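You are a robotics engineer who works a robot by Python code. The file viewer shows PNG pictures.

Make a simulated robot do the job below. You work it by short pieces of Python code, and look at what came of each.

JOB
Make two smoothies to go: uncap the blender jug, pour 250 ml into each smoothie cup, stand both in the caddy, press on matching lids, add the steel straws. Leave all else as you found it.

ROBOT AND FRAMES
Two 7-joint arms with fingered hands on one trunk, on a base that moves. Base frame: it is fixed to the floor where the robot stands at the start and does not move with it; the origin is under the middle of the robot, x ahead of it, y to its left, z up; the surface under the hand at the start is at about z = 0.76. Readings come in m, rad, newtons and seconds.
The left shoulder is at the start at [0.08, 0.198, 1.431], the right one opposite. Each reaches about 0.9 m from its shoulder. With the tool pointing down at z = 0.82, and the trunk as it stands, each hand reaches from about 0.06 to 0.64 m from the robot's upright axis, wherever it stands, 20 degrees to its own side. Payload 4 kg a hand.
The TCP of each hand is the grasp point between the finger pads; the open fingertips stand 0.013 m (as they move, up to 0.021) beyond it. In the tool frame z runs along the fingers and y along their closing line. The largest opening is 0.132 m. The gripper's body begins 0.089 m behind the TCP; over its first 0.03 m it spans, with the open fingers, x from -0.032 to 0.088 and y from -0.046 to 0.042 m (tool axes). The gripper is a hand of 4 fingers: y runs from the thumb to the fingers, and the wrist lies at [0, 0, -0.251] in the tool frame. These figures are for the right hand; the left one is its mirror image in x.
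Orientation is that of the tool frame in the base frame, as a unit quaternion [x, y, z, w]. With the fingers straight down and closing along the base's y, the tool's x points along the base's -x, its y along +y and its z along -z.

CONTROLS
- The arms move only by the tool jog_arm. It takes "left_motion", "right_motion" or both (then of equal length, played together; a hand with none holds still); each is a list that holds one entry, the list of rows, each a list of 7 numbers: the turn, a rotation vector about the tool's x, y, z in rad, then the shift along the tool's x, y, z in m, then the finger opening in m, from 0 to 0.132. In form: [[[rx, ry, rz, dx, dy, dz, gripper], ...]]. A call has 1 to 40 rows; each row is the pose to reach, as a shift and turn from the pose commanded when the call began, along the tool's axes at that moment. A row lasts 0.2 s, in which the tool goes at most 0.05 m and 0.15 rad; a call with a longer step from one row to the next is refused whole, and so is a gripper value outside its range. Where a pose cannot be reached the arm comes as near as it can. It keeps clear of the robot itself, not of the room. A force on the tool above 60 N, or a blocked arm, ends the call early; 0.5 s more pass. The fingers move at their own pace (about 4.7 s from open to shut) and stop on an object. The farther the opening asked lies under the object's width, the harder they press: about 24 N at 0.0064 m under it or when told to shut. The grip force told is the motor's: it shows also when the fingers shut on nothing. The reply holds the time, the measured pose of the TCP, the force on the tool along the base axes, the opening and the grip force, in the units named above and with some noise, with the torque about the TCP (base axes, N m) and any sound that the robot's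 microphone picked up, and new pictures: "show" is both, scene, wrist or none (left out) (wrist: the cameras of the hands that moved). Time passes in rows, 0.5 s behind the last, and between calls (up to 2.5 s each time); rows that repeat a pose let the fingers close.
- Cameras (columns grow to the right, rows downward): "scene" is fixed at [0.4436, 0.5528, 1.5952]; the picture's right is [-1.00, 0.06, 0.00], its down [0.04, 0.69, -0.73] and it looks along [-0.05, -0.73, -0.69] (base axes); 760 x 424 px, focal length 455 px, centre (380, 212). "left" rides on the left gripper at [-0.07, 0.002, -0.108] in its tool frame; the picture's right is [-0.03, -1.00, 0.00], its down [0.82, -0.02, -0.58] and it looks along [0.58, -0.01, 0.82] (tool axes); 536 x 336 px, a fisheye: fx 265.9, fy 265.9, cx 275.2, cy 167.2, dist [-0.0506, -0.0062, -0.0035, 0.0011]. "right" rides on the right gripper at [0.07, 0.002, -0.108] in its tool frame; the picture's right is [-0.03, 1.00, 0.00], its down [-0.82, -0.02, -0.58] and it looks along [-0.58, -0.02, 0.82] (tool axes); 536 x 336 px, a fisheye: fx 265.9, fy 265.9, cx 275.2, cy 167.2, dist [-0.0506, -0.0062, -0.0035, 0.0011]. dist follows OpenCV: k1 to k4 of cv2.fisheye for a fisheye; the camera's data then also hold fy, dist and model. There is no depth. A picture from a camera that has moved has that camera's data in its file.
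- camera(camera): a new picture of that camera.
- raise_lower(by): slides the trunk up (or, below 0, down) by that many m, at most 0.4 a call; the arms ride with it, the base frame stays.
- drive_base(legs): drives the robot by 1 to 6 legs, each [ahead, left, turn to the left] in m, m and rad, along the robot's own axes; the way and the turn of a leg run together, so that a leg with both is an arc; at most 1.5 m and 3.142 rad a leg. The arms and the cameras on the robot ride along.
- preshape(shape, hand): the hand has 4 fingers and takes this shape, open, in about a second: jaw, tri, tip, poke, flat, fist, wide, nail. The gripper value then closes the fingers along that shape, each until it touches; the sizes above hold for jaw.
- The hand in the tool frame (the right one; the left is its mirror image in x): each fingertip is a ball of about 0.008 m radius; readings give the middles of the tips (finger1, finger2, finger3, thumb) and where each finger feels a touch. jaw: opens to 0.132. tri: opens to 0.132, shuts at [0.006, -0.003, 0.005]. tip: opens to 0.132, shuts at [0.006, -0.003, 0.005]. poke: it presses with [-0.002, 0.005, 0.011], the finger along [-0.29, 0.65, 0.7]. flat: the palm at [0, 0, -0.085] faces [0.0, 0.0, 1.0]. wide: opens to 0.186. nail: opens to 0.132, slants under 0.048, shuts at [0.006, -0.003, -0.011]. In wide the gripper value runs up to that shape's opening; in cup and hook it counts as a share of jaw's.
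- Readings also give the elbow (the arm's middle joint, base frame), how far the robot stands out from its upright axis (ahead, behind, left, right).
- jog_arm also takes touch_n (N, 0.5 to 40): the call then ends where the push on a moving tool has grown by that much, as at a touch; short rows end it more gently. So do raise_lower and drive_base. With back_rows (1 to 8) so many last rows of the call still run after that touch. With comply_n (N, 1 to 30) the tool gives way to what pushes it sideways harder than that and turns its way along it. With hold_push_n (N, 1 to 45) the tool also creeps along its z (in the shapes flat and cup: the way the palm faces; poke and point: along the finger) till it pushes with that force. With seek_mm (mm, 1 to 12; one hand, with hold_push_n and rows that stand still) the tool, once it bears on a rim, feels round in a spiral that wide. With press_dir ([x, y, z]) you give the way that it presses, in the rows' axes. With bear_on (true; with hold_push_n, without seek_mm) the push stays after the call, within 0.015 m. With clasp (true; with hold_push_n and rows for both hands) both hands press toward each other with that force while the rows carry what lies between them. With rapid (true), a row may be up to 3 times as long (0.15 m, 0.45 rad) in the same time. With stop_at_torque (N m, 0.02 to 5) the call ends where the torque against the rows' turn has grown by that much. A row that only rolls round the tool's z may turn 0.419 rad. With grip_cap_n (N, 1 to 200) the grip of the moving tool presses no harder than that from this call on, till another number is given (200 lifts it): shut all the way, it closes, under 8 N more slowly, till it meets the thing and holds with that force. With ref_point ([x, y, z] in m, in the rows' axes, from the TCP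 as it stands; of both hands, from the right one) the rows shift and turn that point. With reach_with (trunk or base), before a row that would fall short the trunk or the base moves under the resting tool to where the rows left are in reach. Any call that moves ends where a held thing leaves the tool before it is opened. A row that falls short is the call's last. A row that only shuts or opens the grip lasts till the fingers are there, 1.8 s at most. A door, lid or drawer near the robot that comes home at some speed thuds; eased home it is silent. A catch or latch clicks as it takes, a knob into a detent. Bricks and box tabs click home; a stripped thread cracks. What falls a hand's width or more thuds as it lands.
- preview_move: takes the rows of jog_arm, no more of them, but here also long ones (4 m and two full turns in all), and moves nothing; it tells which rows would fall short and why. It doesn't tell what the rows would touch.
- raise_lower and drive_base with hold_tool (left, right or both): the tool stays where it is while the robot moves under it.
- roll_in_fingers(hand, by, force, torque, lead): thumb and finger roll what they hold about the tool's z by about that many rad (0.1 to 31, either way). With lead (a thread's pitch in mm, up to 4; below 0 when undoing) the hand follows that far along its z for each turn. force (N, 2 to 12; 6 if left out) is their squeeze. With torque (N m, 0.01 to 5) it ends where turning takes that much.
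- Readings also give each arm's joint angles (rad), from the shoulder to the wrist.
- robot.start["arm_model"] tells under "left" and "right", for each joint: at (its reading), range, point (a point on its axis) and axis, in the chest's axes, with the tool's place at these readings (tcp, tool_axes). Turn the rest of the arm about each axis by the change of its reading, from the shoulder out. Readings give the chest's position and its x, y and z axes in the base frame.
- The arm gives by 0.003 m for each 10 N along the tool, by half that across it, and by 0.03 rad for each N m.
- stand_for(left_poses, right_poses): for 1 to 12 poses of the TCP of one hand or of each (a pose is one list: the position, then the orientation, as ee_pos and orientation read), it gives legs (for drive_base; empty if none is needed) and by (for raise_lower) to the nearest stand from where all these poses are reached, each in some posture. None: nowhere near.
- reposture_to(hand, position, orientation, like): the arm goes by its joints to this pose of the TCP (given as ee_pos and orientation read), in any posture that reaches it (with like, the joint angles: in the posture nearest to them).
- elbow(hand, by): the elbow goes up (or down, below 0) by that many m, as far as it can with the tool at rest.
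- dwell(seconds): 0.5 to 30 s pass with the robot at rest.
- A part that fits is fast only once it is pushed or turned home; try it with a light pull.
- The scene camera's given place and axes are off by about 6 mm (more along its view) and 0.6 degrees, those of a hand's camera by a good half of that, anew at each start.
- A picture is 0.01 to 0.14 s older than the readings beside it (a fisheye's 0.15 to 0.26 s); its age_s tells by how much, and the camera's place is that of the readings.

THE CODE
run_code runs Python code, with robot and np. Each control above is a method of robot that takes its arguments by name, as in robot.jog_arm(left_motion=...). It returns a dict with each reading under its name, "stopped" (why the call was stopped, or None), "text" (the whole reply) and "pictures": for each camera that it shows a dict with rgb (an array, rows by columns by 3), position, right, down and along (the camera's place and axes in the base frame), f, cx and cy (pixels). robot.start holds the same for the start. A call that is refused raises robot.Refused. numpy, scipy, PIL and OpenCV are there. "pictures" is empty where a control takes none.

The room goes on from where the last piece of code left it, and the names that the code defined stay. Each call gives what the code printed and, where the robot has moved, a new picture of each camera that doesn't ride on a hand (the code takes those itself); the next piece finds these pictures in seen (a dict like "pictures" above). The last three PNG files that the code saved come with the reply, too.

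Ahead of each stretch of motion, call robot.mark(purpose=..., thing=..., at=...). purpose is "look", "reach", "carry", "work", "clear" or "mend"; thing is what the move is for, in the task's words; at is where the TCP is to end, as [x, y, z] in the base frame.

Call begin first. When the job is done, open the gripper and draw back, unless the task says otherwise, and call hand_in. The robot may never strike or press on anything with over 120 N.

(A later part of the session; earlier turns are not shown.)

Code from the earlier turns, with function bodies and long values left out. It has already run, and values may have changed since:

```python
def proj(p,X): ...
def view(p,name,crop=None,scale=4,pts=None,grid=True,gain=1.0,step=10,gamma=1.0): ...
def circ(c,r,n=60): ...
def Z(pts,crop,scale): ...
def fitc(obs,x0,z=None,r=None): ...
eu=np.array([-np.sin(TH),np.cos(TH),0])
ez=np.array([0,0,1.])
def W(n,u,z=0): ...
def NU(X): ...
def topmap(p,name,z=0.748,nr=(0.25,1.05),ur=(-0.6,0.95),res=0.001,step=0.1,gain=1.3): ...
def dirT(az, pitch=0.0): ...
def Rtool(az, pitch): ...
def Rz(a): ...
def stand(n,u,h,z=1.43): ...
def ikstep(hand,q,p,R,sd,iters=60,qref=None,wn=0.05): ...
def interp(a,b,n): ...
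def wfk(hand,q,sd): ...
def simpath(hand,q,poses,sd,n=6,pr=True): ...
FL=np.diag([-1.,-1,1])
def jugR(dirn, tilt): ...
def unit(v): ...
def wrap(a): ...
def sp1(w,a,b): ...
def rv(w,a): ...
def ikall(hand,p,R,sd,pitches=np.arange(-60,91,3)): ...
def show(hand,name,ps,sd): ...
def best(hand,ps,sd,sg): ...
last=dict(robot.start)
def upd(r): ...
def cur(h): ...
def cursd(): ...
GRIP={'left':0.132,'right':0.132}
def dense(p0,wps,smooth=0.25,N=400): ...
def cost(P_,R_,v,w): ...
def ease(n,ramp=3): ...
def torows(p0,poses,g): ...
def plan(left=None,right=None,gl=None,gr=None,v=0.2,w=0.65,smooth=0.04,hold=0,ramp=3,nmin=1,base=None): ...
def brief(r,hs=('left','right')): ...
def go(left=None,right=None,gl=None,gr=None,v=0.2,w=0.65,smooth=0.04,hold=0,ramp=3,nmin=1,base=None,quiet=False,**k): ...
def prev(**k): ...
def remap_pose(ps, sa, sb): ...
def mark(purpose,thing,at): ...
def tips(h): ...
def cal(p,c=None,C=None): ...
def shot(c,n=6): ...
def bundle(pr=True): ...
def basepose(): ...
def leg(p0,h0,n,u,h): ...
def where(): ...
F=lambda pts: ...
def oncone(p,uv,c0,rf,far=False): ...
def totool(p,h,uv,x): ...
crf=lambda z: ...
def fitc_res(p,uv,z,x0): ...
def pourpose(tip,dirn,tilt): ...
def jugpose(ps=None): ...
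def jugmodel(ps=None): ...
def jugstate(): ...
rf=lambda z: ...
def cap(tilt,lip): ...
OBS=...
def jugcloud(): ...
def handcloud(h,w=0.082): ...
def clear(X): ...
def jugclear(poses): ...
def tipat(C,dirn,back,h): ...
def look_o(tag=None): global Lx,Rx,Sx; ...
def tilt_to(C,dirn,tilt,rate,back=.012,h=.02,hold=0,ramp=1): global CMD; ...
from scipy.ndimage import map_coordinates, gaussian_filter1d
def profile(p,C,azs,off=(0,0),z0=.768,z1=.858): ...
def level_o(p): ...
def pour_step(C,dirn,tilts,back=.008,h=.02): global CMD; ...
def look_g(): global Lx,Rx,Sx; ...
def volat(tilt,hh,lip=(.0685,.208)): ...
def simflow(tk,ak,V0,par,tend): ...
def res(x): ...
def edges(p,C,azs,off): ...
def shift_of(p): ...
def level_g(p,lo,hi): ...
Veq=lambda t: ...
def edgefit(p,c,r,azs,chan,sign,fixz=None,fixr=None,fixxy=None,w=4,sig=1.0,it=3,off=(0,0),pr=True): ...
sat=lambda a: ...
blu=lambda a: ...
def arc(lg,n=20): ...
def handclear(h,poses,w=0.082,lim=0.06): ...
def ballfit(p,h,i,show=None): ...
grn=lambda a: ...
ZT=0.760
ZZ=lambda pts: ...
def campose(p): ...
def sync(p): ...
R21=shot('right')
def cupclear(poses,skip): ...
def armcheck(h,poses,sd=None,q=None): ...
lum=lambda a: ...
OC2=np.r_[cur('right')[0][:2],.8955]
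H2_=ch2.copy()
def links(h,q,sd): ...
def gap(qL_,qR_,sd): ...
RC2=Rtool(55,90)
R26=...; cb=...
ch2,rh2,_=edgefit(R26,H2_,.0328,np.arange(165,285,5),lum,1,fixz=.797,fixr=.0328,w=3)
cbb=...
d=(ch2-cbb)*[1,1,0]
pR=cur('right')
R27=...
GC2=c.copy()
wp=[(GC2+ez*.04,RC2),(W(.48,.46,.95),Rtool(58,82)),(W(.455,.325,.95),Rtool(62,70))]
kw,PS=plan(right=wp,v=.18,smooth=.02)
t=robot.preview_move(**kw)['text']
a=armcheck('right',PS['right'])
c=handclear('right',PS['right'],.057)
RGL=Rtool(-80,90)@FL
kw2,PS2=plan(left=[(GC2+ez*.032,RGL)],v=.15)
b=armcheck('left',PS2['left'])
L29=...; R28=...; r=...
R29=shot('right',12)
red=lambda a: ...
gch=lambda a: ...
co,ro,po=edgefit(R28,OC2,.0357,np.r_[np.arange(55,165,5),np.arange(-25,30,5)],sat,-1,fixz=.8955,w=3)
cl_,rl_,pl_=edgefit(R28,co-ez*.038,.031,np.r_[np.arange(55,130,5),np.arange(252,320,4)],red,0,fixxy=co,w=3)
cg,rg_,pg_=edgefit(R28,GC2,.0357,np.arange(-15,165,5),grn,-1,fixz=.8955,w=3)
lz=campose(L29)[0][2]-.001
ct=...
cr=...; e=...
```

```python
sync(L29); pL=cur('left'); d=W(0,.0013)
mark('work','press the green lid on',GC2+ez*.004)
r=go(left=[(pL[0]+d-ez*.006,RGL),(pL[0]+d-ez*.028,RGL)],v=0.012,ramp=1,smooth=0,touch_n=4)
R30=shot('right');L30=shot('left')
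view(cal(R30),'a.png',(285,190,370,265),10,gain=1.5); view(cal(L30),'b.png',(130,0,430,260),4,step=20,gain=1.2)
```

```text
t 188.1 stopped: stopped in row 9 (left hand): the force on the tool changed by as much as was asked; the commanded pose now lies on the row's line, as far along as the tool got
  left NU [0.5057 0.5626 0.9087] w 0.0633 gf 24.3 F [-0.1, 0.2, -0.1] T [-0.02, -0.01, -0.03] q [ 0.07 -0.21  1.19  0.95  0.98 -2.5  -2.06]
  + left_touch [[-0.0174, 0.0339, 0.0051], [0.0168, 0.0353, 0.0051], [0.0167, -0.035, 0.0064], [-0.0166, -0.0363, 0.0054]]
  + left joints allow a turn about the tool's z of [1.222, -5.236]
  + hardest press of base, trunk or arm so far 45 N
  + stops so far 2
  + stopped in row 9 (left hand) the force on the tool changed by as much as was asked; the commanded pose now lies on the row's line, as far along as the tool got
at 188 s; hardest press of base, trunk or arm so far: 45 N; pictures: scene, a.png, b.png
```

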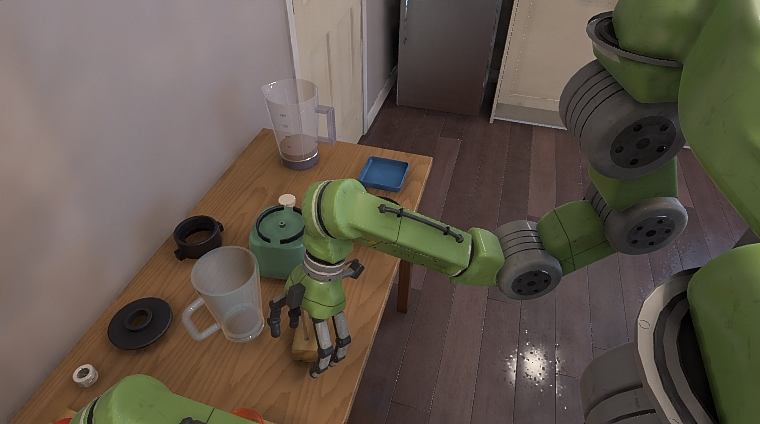

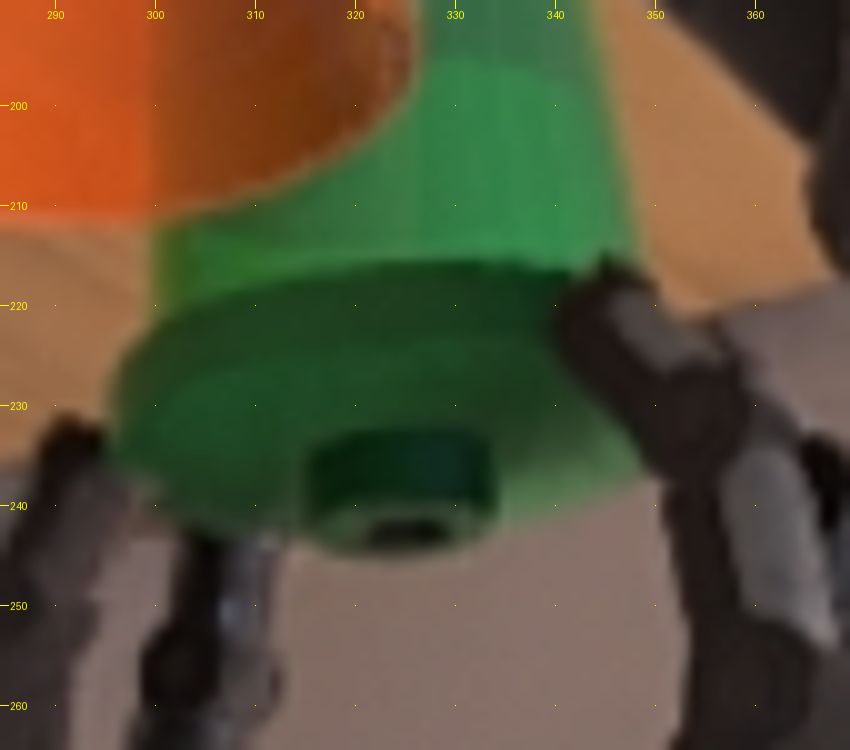

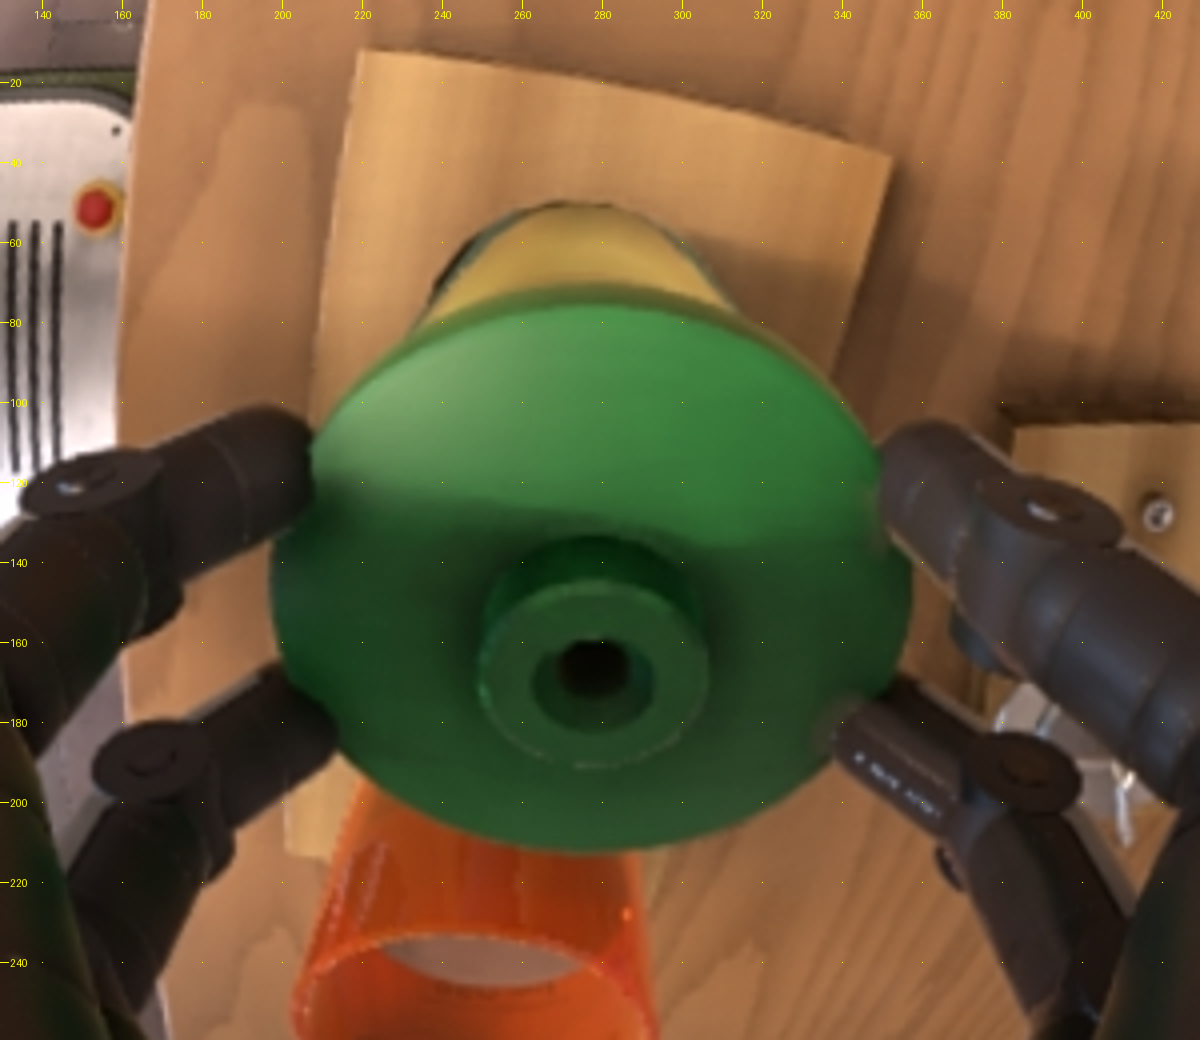

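```python
pL=cur('left'); t1=(pL[0]+W(-.0009,0),pL[1])
r=upd(robot.jog_arm(left_motion=[torows(pL,[t1]*8,[GRIP['left']]*8)],hold_push_n=20)); brief(r,['left'])
R31=shot('right');L31=shot('left')
view(cal(R31),'a.png',(285,190,370,265),10,gain=1.5); view(cal(L31),'b.png',(130,0,430,260),4,step=20,gain=1.2)
```

```text
t 189.8 stopped: None ('heard', 'snap')
  left NU [0.5048 0.5632 0.8996] w 0.0633 gf 23.7 F [-2.8, 1.2, 18.3] T [-0.05, 0.06, -0.01] q [ 0.08 -0.21  1.15  0.97  0.95 -2.45 -2.1 ]
  + left_mean force [-3.06, 1.65, 14.58]
  + left_touch [[-0.0174, 0.0344, 0.005], [0.0166, 0.0355, 0.0052], [0.0169, -0.036, 0.005], [-0.0166, -0.0364, 0.0046]]
  + right_mean force [-0.11, -0.06, -0.11]
  + left joints allow a turn about the tool's z of [1.222, -5.236]
  + heard snap
  + hardest press of base, trunk or arm so far 45 N
  + stops so far 2
at 190 s; hardest press of base, trunk or arm so far: 45 N; pictures: scene, a.png, b.png
```

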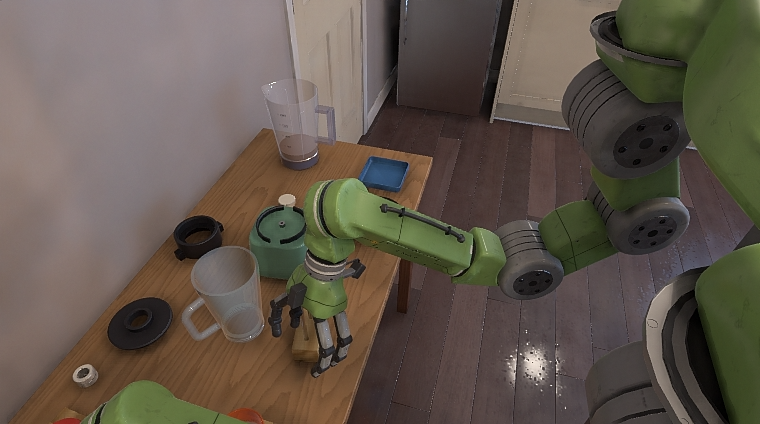

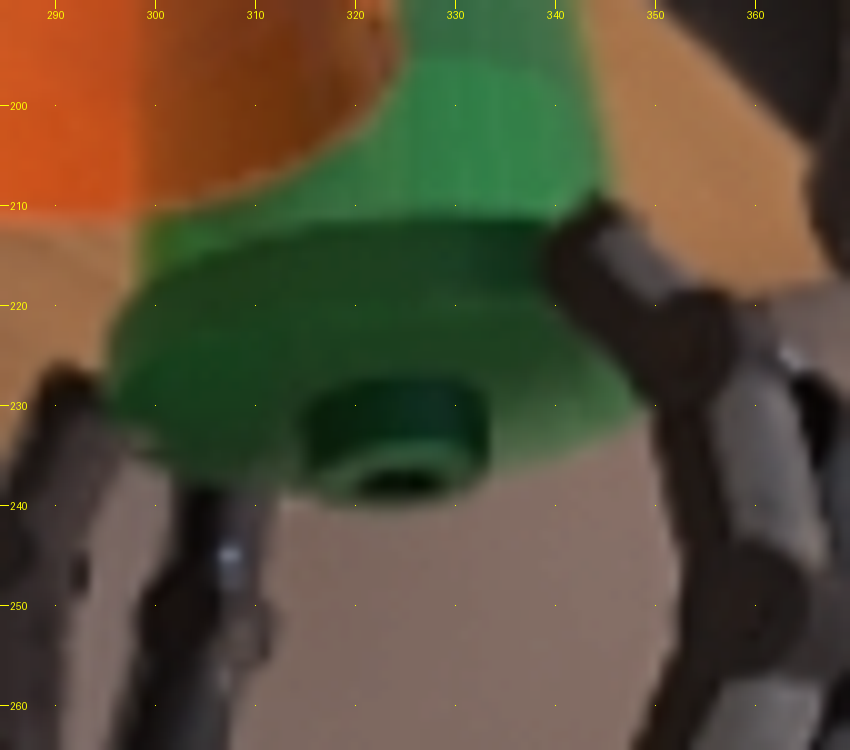

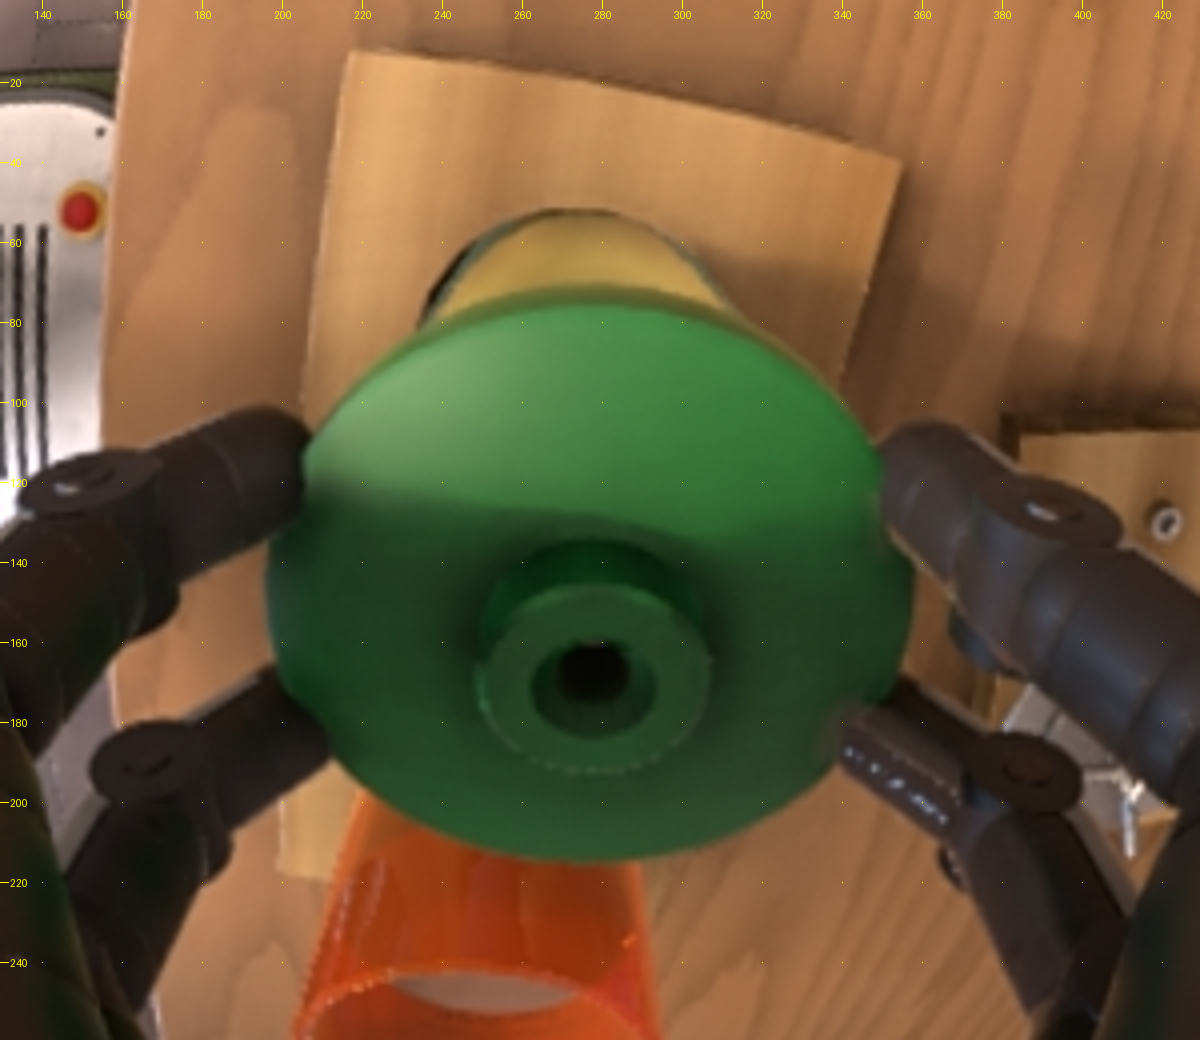

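```python
g=GRIP['left']
r=upd(robot.jog_arm(left_motion=[[[0,0,0,0,0,-z,g] for z in (.003,.0055,.007,.007,.007,.007)]])); brief(r,['left'])
R32=shot('right',3); view(cal(R32),'a.png',(250,100,370,265),6,gain=1.5)
```

```text
t 191.1 stopped: None
  left NU [0.5051 0.5638 0.9008] w 0.0633 gf 23.7 F [-3.8, 2.1, 8.1] T [-0.07, 0.08, 0.02] q [ 0.08 -0.21  1.16  0.96  0.96 -2.46 -2.09]
  + left_mean force [-2.57, 1.15, 8.6]
  + left_touch [[-0.0171, 0.0334, 0.0046], [0.0171, 0.035, 0.0049], [0.0175, -0.0359, 0.0047], [-0.0173, -0.0359, 0.0039]]
  + right_mean force [-0.31, -0.23, -0.05]
  + left joints allow a turn about the tool's z of [1.222, -5.236]
  + hardest press of base, trunk or arm so far 45 N
  + stops so far 2
at 191 s; hardest press of base, trunk or arm so far: 45 N; pictures: scene, a.png
```

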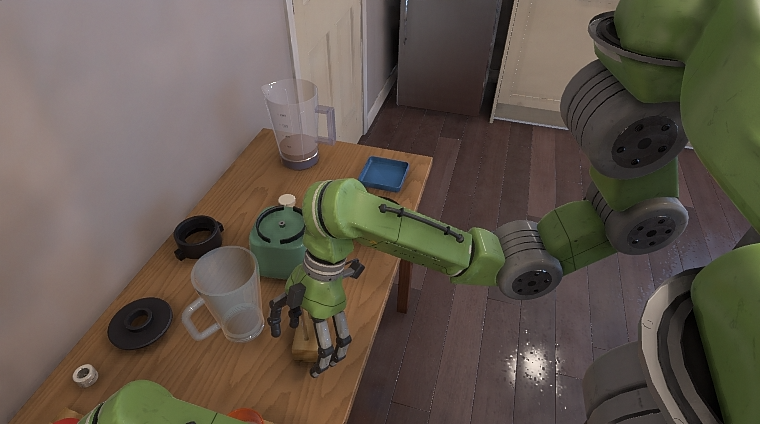

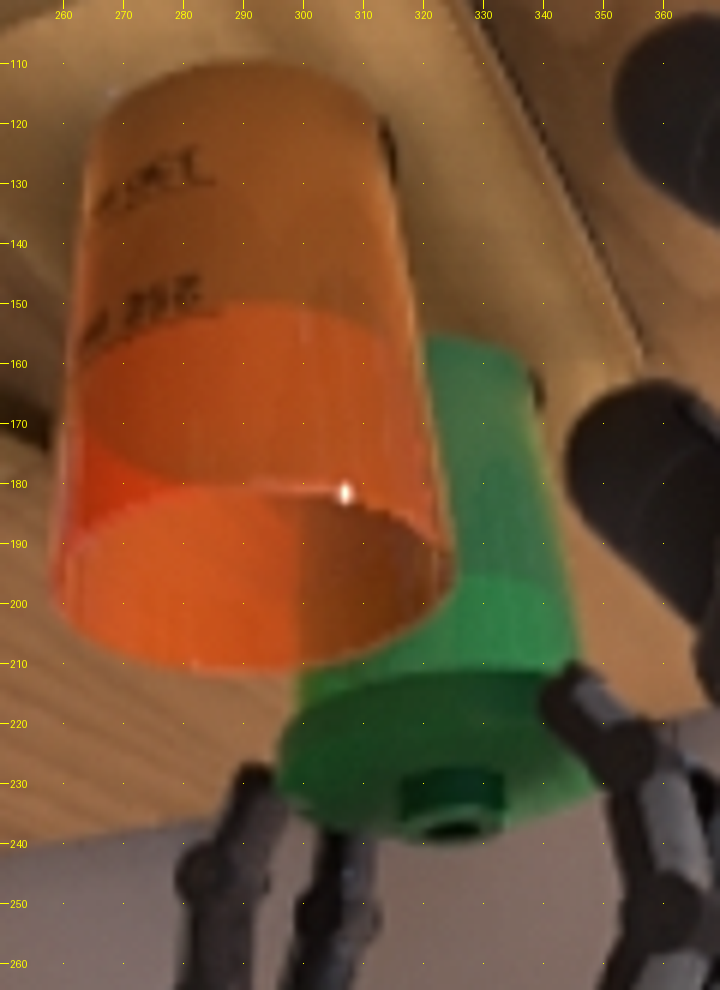

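```python
r=upd(robot.jog_arm(left_motion=[[[0,0,0,0,0,-z,g] for z in (.003,.006,.008,.008,.008,.008)]])); brief(r,['left'])
R33=shot('right',3); a=np.concatenate([q['rgb'][140:260,285:365] for q in (R32,R33)],1); view(a,'a.png',scale=8,grid=False,gain=1.5)
```

```text
t 192.4 stopped: None
  left NU [0.5038 0.5627 0.9032] w 0.0633 gf 24.4 F [-0.2, -0.7, -3.1] T [-0.02, 0.07, 0.02] q [ 0.08 -0.22  1.18  0.96  0.97 -2.48 -2.08]
  + left_mean force [-0.3, -0.46, -3.63]
  + left_touch [[-0.0168, 0.0343, 0.0048], [0.0176, 0.0346, 0.0042], [0.0169, -0.0362, 0.0056], [-0.0173, -0.0355, 0.0048]]
  + right_mean force [-0.48, 0.4, 0.06]
  + left joints allow a turn about the tool's z of [1.222, -5.236]
  + hardest press of base, trunk or arm so far 45 N
  + stops so far 2
at 192 s; hardest press of base, trunk or arm so far: 45 N; pictures: scene, a.png
```

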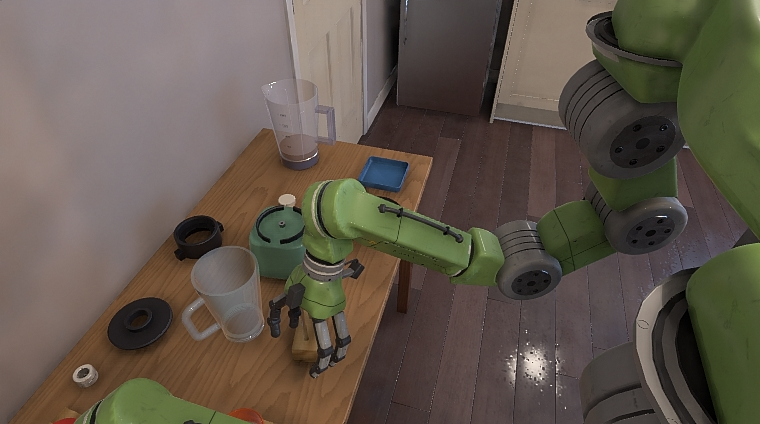

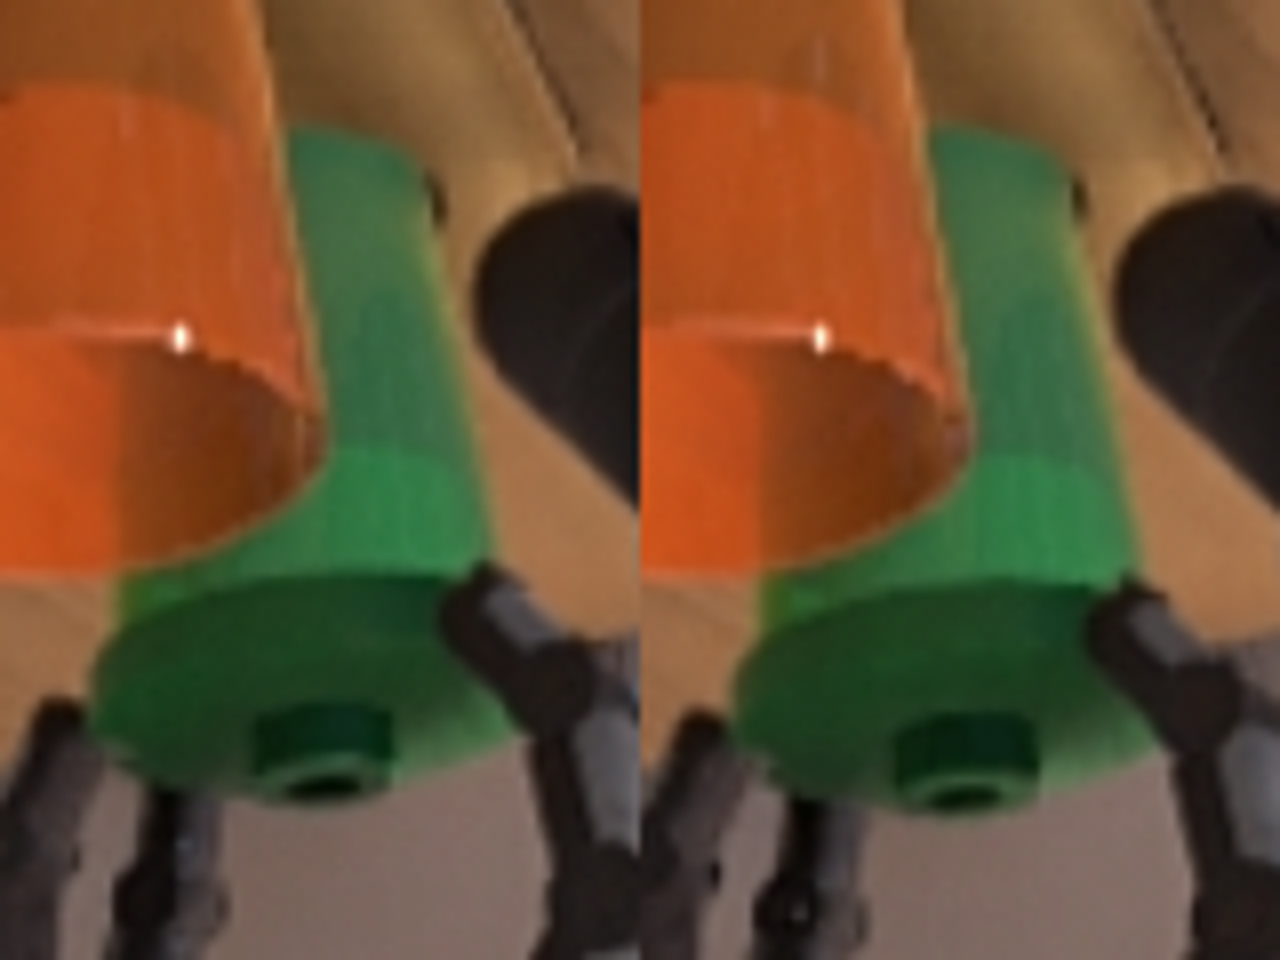

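```python
mark('clear','green lid',W(.45,.72,.925))
r=upd(robot.jog_arm(left_motion=[[[0,0,0,0,0,.0015,g],[0,0,0,0,0,.003,g],[0,0,0,0,0,.003,.092]]])); GRIP['left']=.092; brief(r,['left'])
GH=np.r_[cur('left')[0][:2],.911]; OBS['gcup']=(np.r_[GH[:2],.9],.039); OBS['gboss']=(GH,.013)
OL=W(.579,-.212,ZT); ROL=Rtool(-45,90)
pL=cur('left')
wl=[(pL[0]+ez*.04,RGL),(W(.48,.65,.94),Rtool(-72,84)@FL),(W(.455,.715,.925),Rtool(-65,76)@FL)]
wr=[(W(.51,.33,1.01),Rtool(52,70)),(W(.555,.2,1.02),Rtool(22,72)),(W(.57,-.02,.99),Rtool(-15,80)),(OL+ez*.17,ROL)]
args=dict(left=wl,right=wr,gr=.10,v=.22,smooth=.03)
kw,PS=plan(**args); t=robot.preview_move(**kw)['text']; a=armcheck('right',PS['right']); b=armcheck('left',PS['left']); c=handclear('right',PS['right'],.066)
print(t[:250],c,a,b,gap(b['q'],a['q'],cursd()),len(PS['left']))
if 'fall short' not in t and last['left_width']>.085 and a['j3x']>-.005 and b['j3x']>0 and min(c.values())>.02:
    mark('reach','orange lid',OL+ez*.014)
    r=go(**args)
    R34=shot('right');L34=shot('left')
    view(cal(R34),'a.png',scale=2.5,step=50,gain=1.3,pts=[circ(OL+ez*.013,.039)]);view(cal(L34),'b.png',scale=2.5,step=50,gain=1.2,pts=[GH,circ(OC2,.0357)])
    for zc in (1.18,1.2,1.22): print(zc,best('right',(OL+ez*.013,ROL),(np.r_[cursd()[0][:2],zc],cursd()[1]),-1))
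    where()
```

```text
t 194.3 stopped: None
  left NU [0.5049 0.5632 0.9007] w 0.0899 gf 0.1 F [0.1, 0.5, -0.2] T [0.02, 0.01, 0.01] q [ 0.08 -0.22  1.17  0.96  0.96 -2.47 -2.09]
  + left joints allow a turn about the tool's z of [1.222, -5.236]
  + hardest press of base, trunk or arm so far 45 N
  + stops so far 2
every row is in reach
left fingertips at the last pose, as now bent (base frame): [[0.61, 0.535, 0.917], [0.613, 0.501, 0.926], [0.721, 0.511, 0.926], [0.717, 0.546, 0.918]]
right fingertips at the last pose, as now bent (base frame): [[0.513, -0.355 {'straw1': 0.034, 'straw2': 0.027, 'blender': 0.049, 'jar': 0.057} {'j3x': 0.011, 'elbx': 0.144, 'q2': -0.44, 'elbz': 1.07, 'err': 0.0, 'q': array([ 0.62,  0.82,  0.47,  0.37,  0.69, -2.04, -0.71])} {'j3x': 0.036, 'elbx': 0.188, 'q2': -0.27, 'elbz': 1.09, 'err': 0.0, 'q': array([ 0.61, -0.24,  1.28,  0.88,  1.28, -2.55, -2.2 ])} (0.306, (3, 3), 'wall', 0.092) 19
t 199.4 stopped: None
  left NU [0.4553 0.7133 0.9269] w 0.0897 gf 0.1 F [0.2, -0.4, -0.1] T [0.02, 0.02, 0.01] q [ 0.61 -0.27  1.33  0.86  1.27 -2.54 -2.22]
  right NU [ 0.5792 -0.2107  0.9292] w 0.0997 gf 0.2 F [0.4, 0.5, -0.7] T [-0.02, 0.01, -0.03] q [ 0.62  0.8   0.52  0.34  0.69 -2.04 -0.71]
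  + left joints allow a turn about the tool's z of [1.047, -5.411]
  + right joints allow a turn about the tool's z of [3.665, -2.269]
  + hardest press of base, trunk or arm so far 45 N
  + stops so far 2
1.18 m0.62 p-1 ok(np.int64(-3), np.int64(10)) q[ 0.62  0.87  0.18  0.65  0.72 -2.11 -0.68]
1.2 m0.57 p2 ok(np.int64(1), np.int64(12)) q[ 0.62  0.9   0.12  0.64  0.68 -2.03 -0.72]
1.22 m0.54 p6 ok(np.int64(5), np.int64(16)) q[ 0.62  0.91  0.09  0.58  0.62 -1.93 -0.77]
chest NU [0.0082 0.3293 1.314 ] heading 0.4 [0.1167, 0.3087, -0.333]
at 199 s; hardest press of base, trunk or arm so far: 45 N; pictures: scene, a.png, b.png
```

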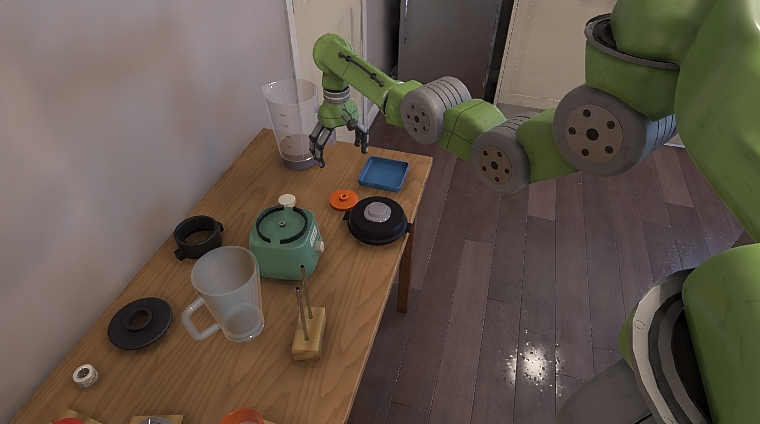

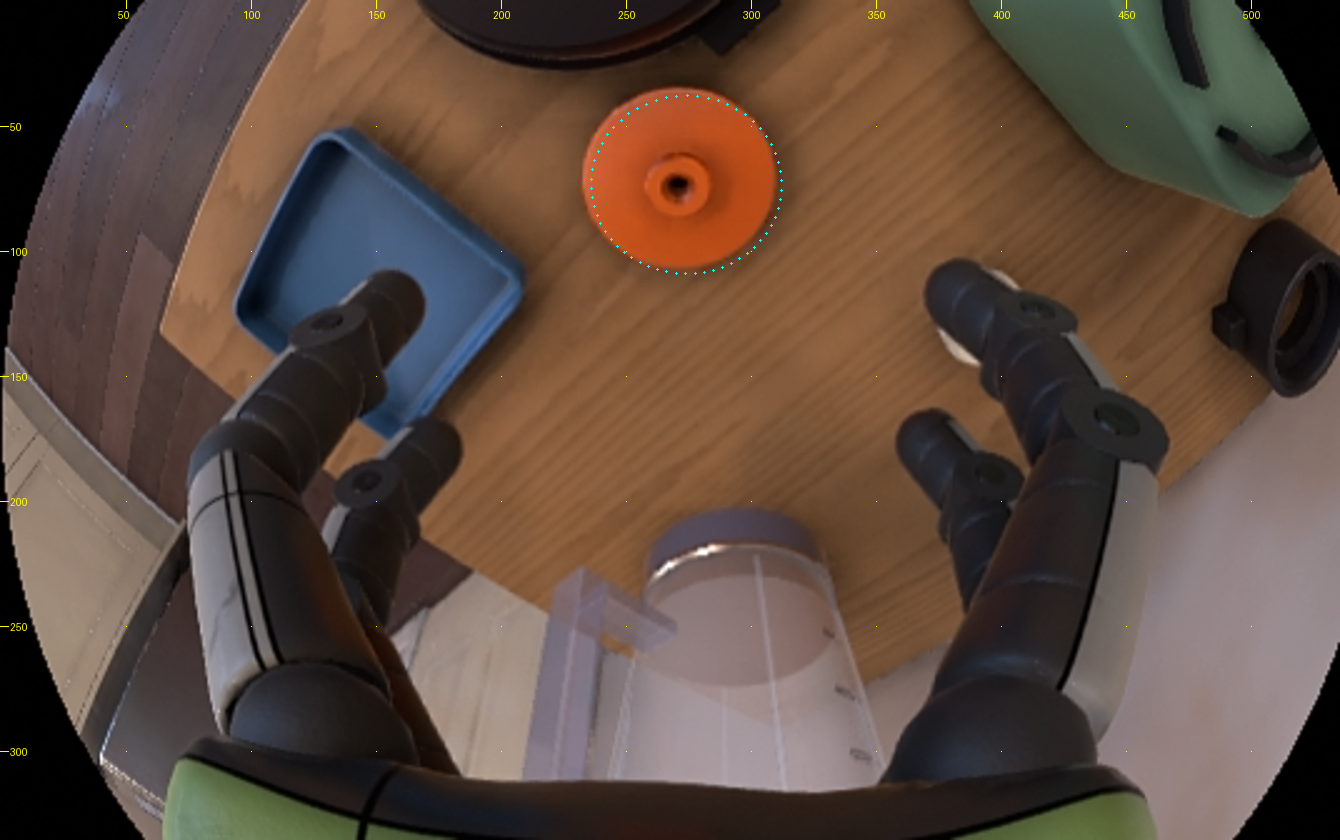

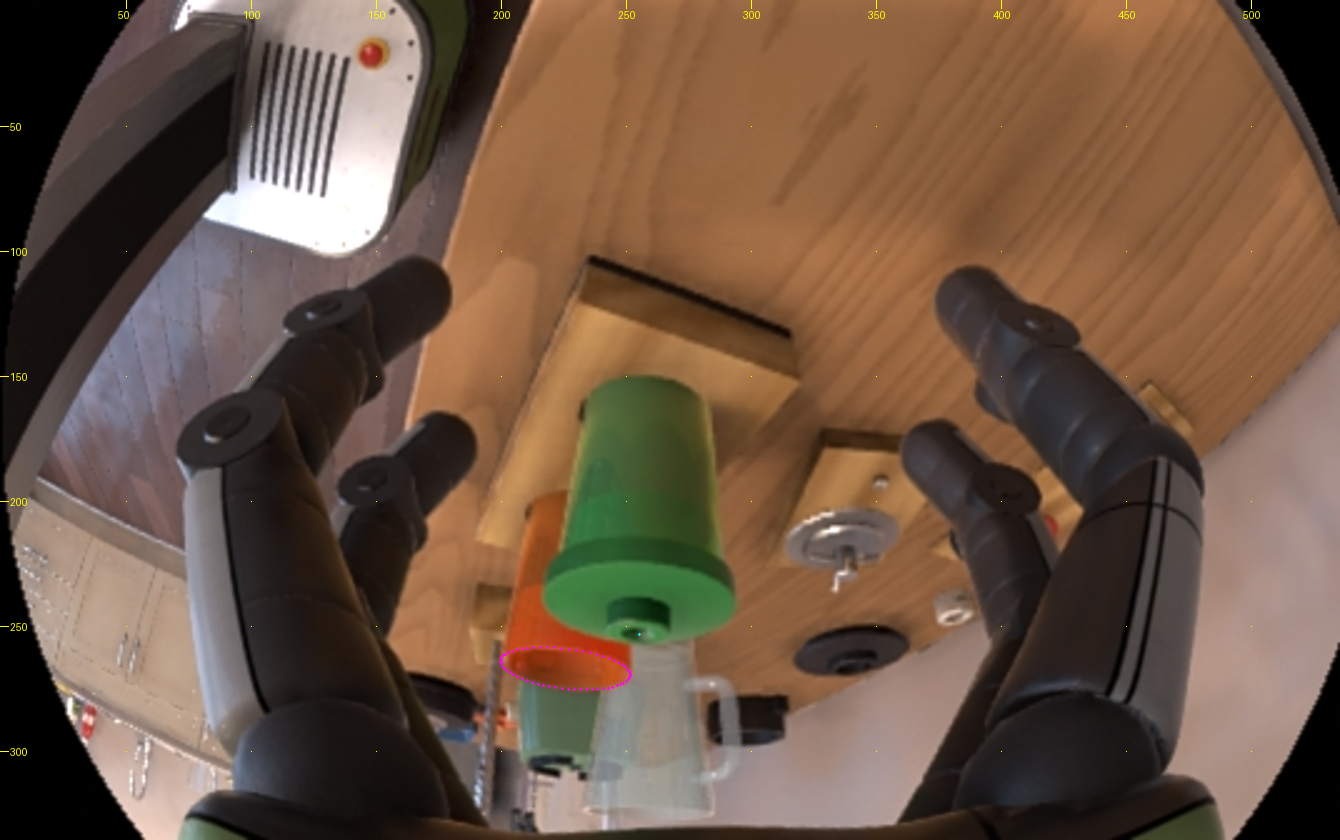

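```python
r=upd(robot.raise_lower(by=-0.10)); brief(r); where()
R35=shot('right'); c,rl,pp=edgefit(R35,OL+ez*.0135,.039,np.arange(0,360,8),sat,-1,fixz=.7735,w=8)
sync(R35); OLc=np.r_[c[:2],0]
r=go(right=[(OLc+ez*.80,ROL),(OLc+ez*.785,ROL)],v=0.07,gr=.095,smooth=.01)
R36=shot('right'); c,rl,pp=edgefit(R36,OLc+ez*.7735,.039,np.arange(0,360,8),sat,-1,fixz=.7735,w=8); print(NU(c-campose(R36)[0]))
view(cal(R36),'a.png',scale=2.5,step=50,gain=1.3,pts=[pp,R36['tips']['right']-ez*.012])
```

```text
t 201.1 stopped: None
  left NU [0.4551 0.713  0.8283] w 0.0897 gf 0.0 F [0.0, 0.0, -0.9] T [-0.01, -0.03, 0.03] q [ 0.61 -0.25  1.27  0.91  1.29 -2.56 -2.2 ]
  right NU [ 0.5781 -0.2099  0.8305] w 0.0997 gf 0.1 F [-0.4, -0.1, -0.2] T [0.01, 0.0, -0.02] q [ 0.62  0.8   0.5   0.38  0.69 -2.05 -0.71]
  + hardest press of base, trunk or arm so far 45 N
  + stops so far 2
chest NU [0.0073 0.3299 1.2182] heading 0.4 [0.1168, 0.3087, -0.333]
fit NU [ 0.5732 -0.2123  0.7735] r 0.0398 rms 0.35 n 45
t 202.8 stopped: None
  right NU [ 0.5765 -0.2111  0.7865] w 0.0935 gf 0.1 F [0.1, 0.7, -0.1] T [0.01, 0.04, -0.01] q [ 0.62  0.82  0.37  0.38  0.62 -1.91 -0.78]
  + right joints allow a turn about the tool's z of [3.84, -2.269]
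  + hardest press of base, trunk or arm so far 45 N
  + stops so far 2
fit NU [ 0.574  -0.2122  0.7735] r 0.0392 rms 0.31 n 45
[-0.0005  0.0002 -0.0123]
at 203 s; hardest press of base, trunk or arm so far: 45 N; pictures: scene, a.png
```

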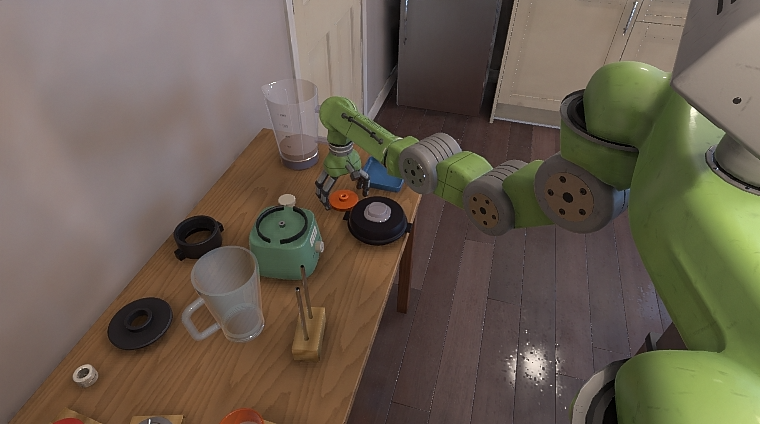

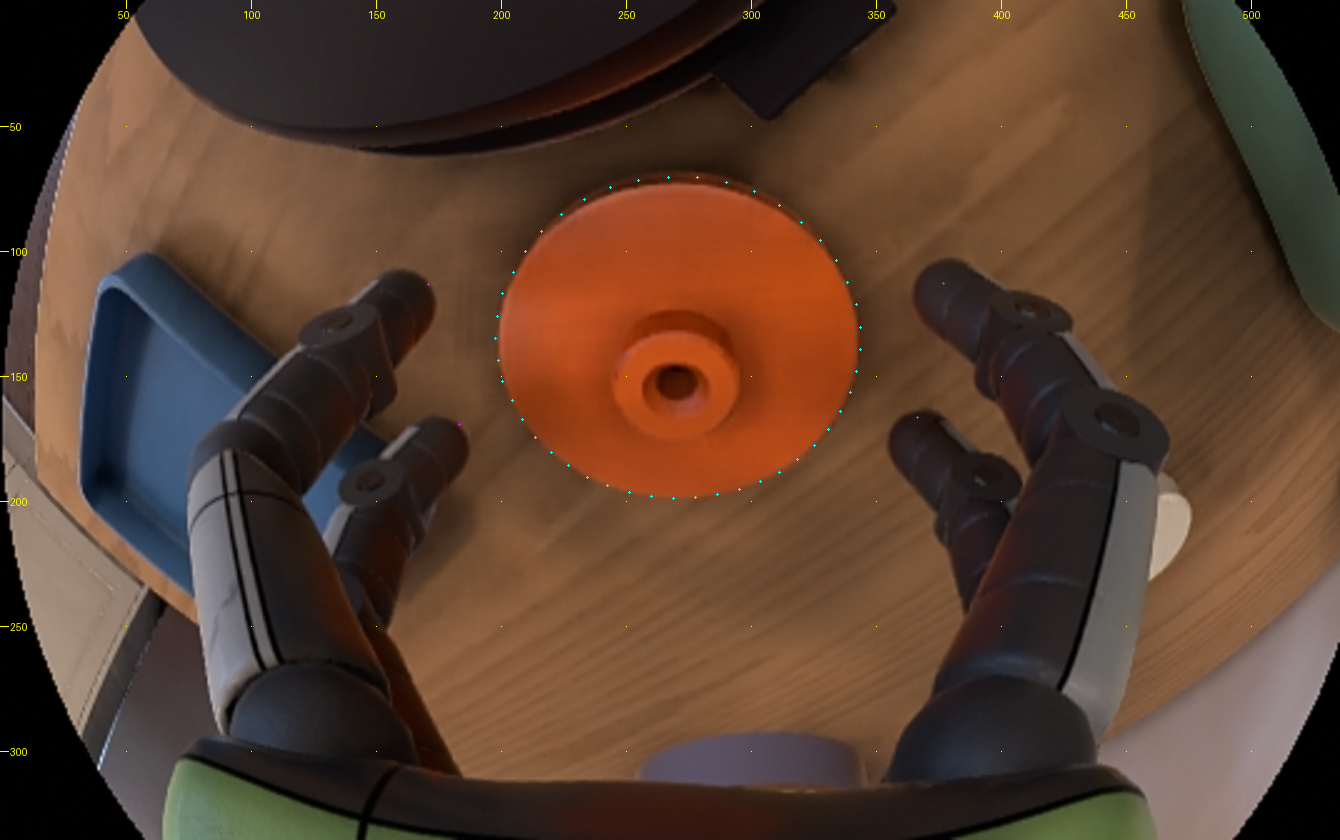

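```python
sync(R36); pR=cur('right')
r=go(right=[(pR[0]-ez*.017,ROL)],v=0.012,ramp=1,smooth=0,touch_n=2.5)
if r['stopped'] and cur('right')[0][2]<.7765:
    r=upd(robot.jog_arm(right_motion=[[[0,0,0,0,0,0,0.055]]],grip_cap_n=200)); GRIP['right']=0.055; brief(r,['right'])
    R37=shot('right',3); view(cal(R37),'a.png',(120,50,420,250),4,step=50,gain=1.3)
    if last['right_gripper_force']>15 and last['right_width']>.058:
        OC2=W(.5052,.4570,.8955); RO2=Rtool(70,90)
        mark('carry','orange lid',OC2+ez*.005)
        r=upd(robot.raise_lower(by=0.17)); brief(r); where()
        wr=[(W(.565,-.03,.995),Rtool(-15,86)),(W(.545,.2,1.02),Rtool(22,84)),(W(.515,.39,.985),Rtool(60,88)),(OC2+ez*.05,RO2),(OC2+ez*.027,RO2)]
        args=dict(right=wr,v=.22,smooth=.03)
        kw,PS=plan(**args); t=robot.preview_move(**kw)['text']; a=armcheck('right',PS['right']); c=handclear('right',PS['right'],.055)
        print(t[:250],c,a,gap(np.array(last['left_joint angles']),a['q'],cursd()))
        if 'fall short' not in t and a['j3x']>0 and min(v for k,v in c.items() if k!='ocup')>.02:
            r=go(**args)
            R38=shot('right');L38=shot('left')
            view(cal(R38),'b.png',(130,0,430,260),4,step=20,gain=1.3,pts=[circ(OC2,.0355)]);view(cal(L38),'c.png',(170,130,330,280),7,gain=1.2,pts=[GH,circ(OC2,.0355)])
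```

```text
t 204.9 stopped: stopped in row 8 (right hand): the force on the tool changed by as much as was asked; the commanded pose now lies on the row's line, as far along as the tool got
  right NU [ 0.5772 -0.2126  0.7735] w 0.0935 gf 0.1 F [0.4, 0.1, 0.4] T [-0.01, -0.01, 0.0] q [ 0.62  0.85  0.31  0.37  0.59 -1.86 -0.81]
  + right_touch [None, None, [-0.0197, -0.0584, 0.0144], None]
  + right joints allow a turn about the tool's z of [3.84, -2.269]
  + hardest press of base, trunk or arm so far 45 N
  + stops so far 2
  + stopped in row 8 (right hand) the force on the tool changed by as much as was asked; the commanded pose now lies on the row's line, as far along as the tool got
t 206.4 stopped: None
  right NU [ 0.5775 -0.2123  0.7744] w 0.0627 gf 23.9 F [-0.4, -0.4, 2.3] T [0.02, -0.07, 0.0] q [ 0.62  0.86  0.31  0.37  0.59 -1.86 -0.8 ]
  + left_mean force [0.01, 0.08, -0.09]
  + right_mean force [0.07, -0.1, 1.52]
  + right_touch [[0.0163, 0.034, 0.0057], [-0.0158, 0.0335, 0.0057], [-0.0155, -0.0384, 0.0049], [0.018, -0.035, 0.0067]]
  + right joints allow a turn about the tool's z of [3.84, -2.269]
  + hardest press of base, trunk or arm so far 45 N
  + stops so far 2
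t 209.0 stopped: None
  left NU [0.4538 0.7135 0.9972] w 0.0897 gf 0.1 F [0.0, 1.1, -0.9] T [0.0, 0.01, 0.02] q [ 0.61 -0.26  1.29  0.9   1.29 -2.56 -2.2 ]
  right NU [ 0.5762 -0.2121  0.9431] w 0.0627 gf 24.1 F [-0.2, -0.5, -0.1] T [0.02, -0.01, -0.02] q [ 0.62  0.85  0.33  0.36  0.59 -1.86 -0.8 ]
  + right_touch [[0.0154, 0.0343, 0.0061], [-0.0161, 0.0344, 0.0063], [-0.0163, -0.0375, 0.005], [0.0182, -0.0354, 0.0058]]
  + hardest press of base, trunk or arm so far 45 N
  + stops so far 2
chest NU [0.0083 0.3289 1.3853] heading 0.4 [0.1167, 0.3087, -0.333]
every row is in reach
right fingertips at the last pose, as now bent (base frame): [[0.587, 0.274, 0.919], [0.61, 0.302, 0.919], [0.672, 0.251, 0.919], [0.646, 0.224, 0.919]] {'ocup': 0.028, 'gcup': 0.038, 'straw1': 0.038, 'straw2': 0.041, 'jar': 0.048} {'j3x': 0.058, 'elbx': 0.223, 'q2': -0.13, 'elbz': 1.17, 'err': 0.0, 'q': array([-0.66,  0.37,  0.63,  0.71,  0.72, -2.11, -1.41])} (0.152, (6, 5), 'wall', 0.094)
t 214.3 stopped: None
  right NU [0.5066 0.4552 0.9251] w 0.0627 gf 23.4 F [0.3, 0.5, 0.0] T [0.02, -0.02, 0.02] q [-0.65  0.34  0.73  0.63  0.69 -2.07 -1.44]
  + right_touch [[0.0156, 0.0339, 0.0056], [-0.0153, 0.0352, 0.0055], [-0.0168, -0.0378, 0.0046], [0.0166, -0.0341, 0.0057]]
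  + right joints allow a turn about the tool's z of [4.538, -1.571]
  + hardest press of base, trunk or arm so far 45 N
  + stops so far 2
at 214 s; hardest press of base, trunk or arm so far: 45 N; pictures: scene, a.png, b.png, c.png
```

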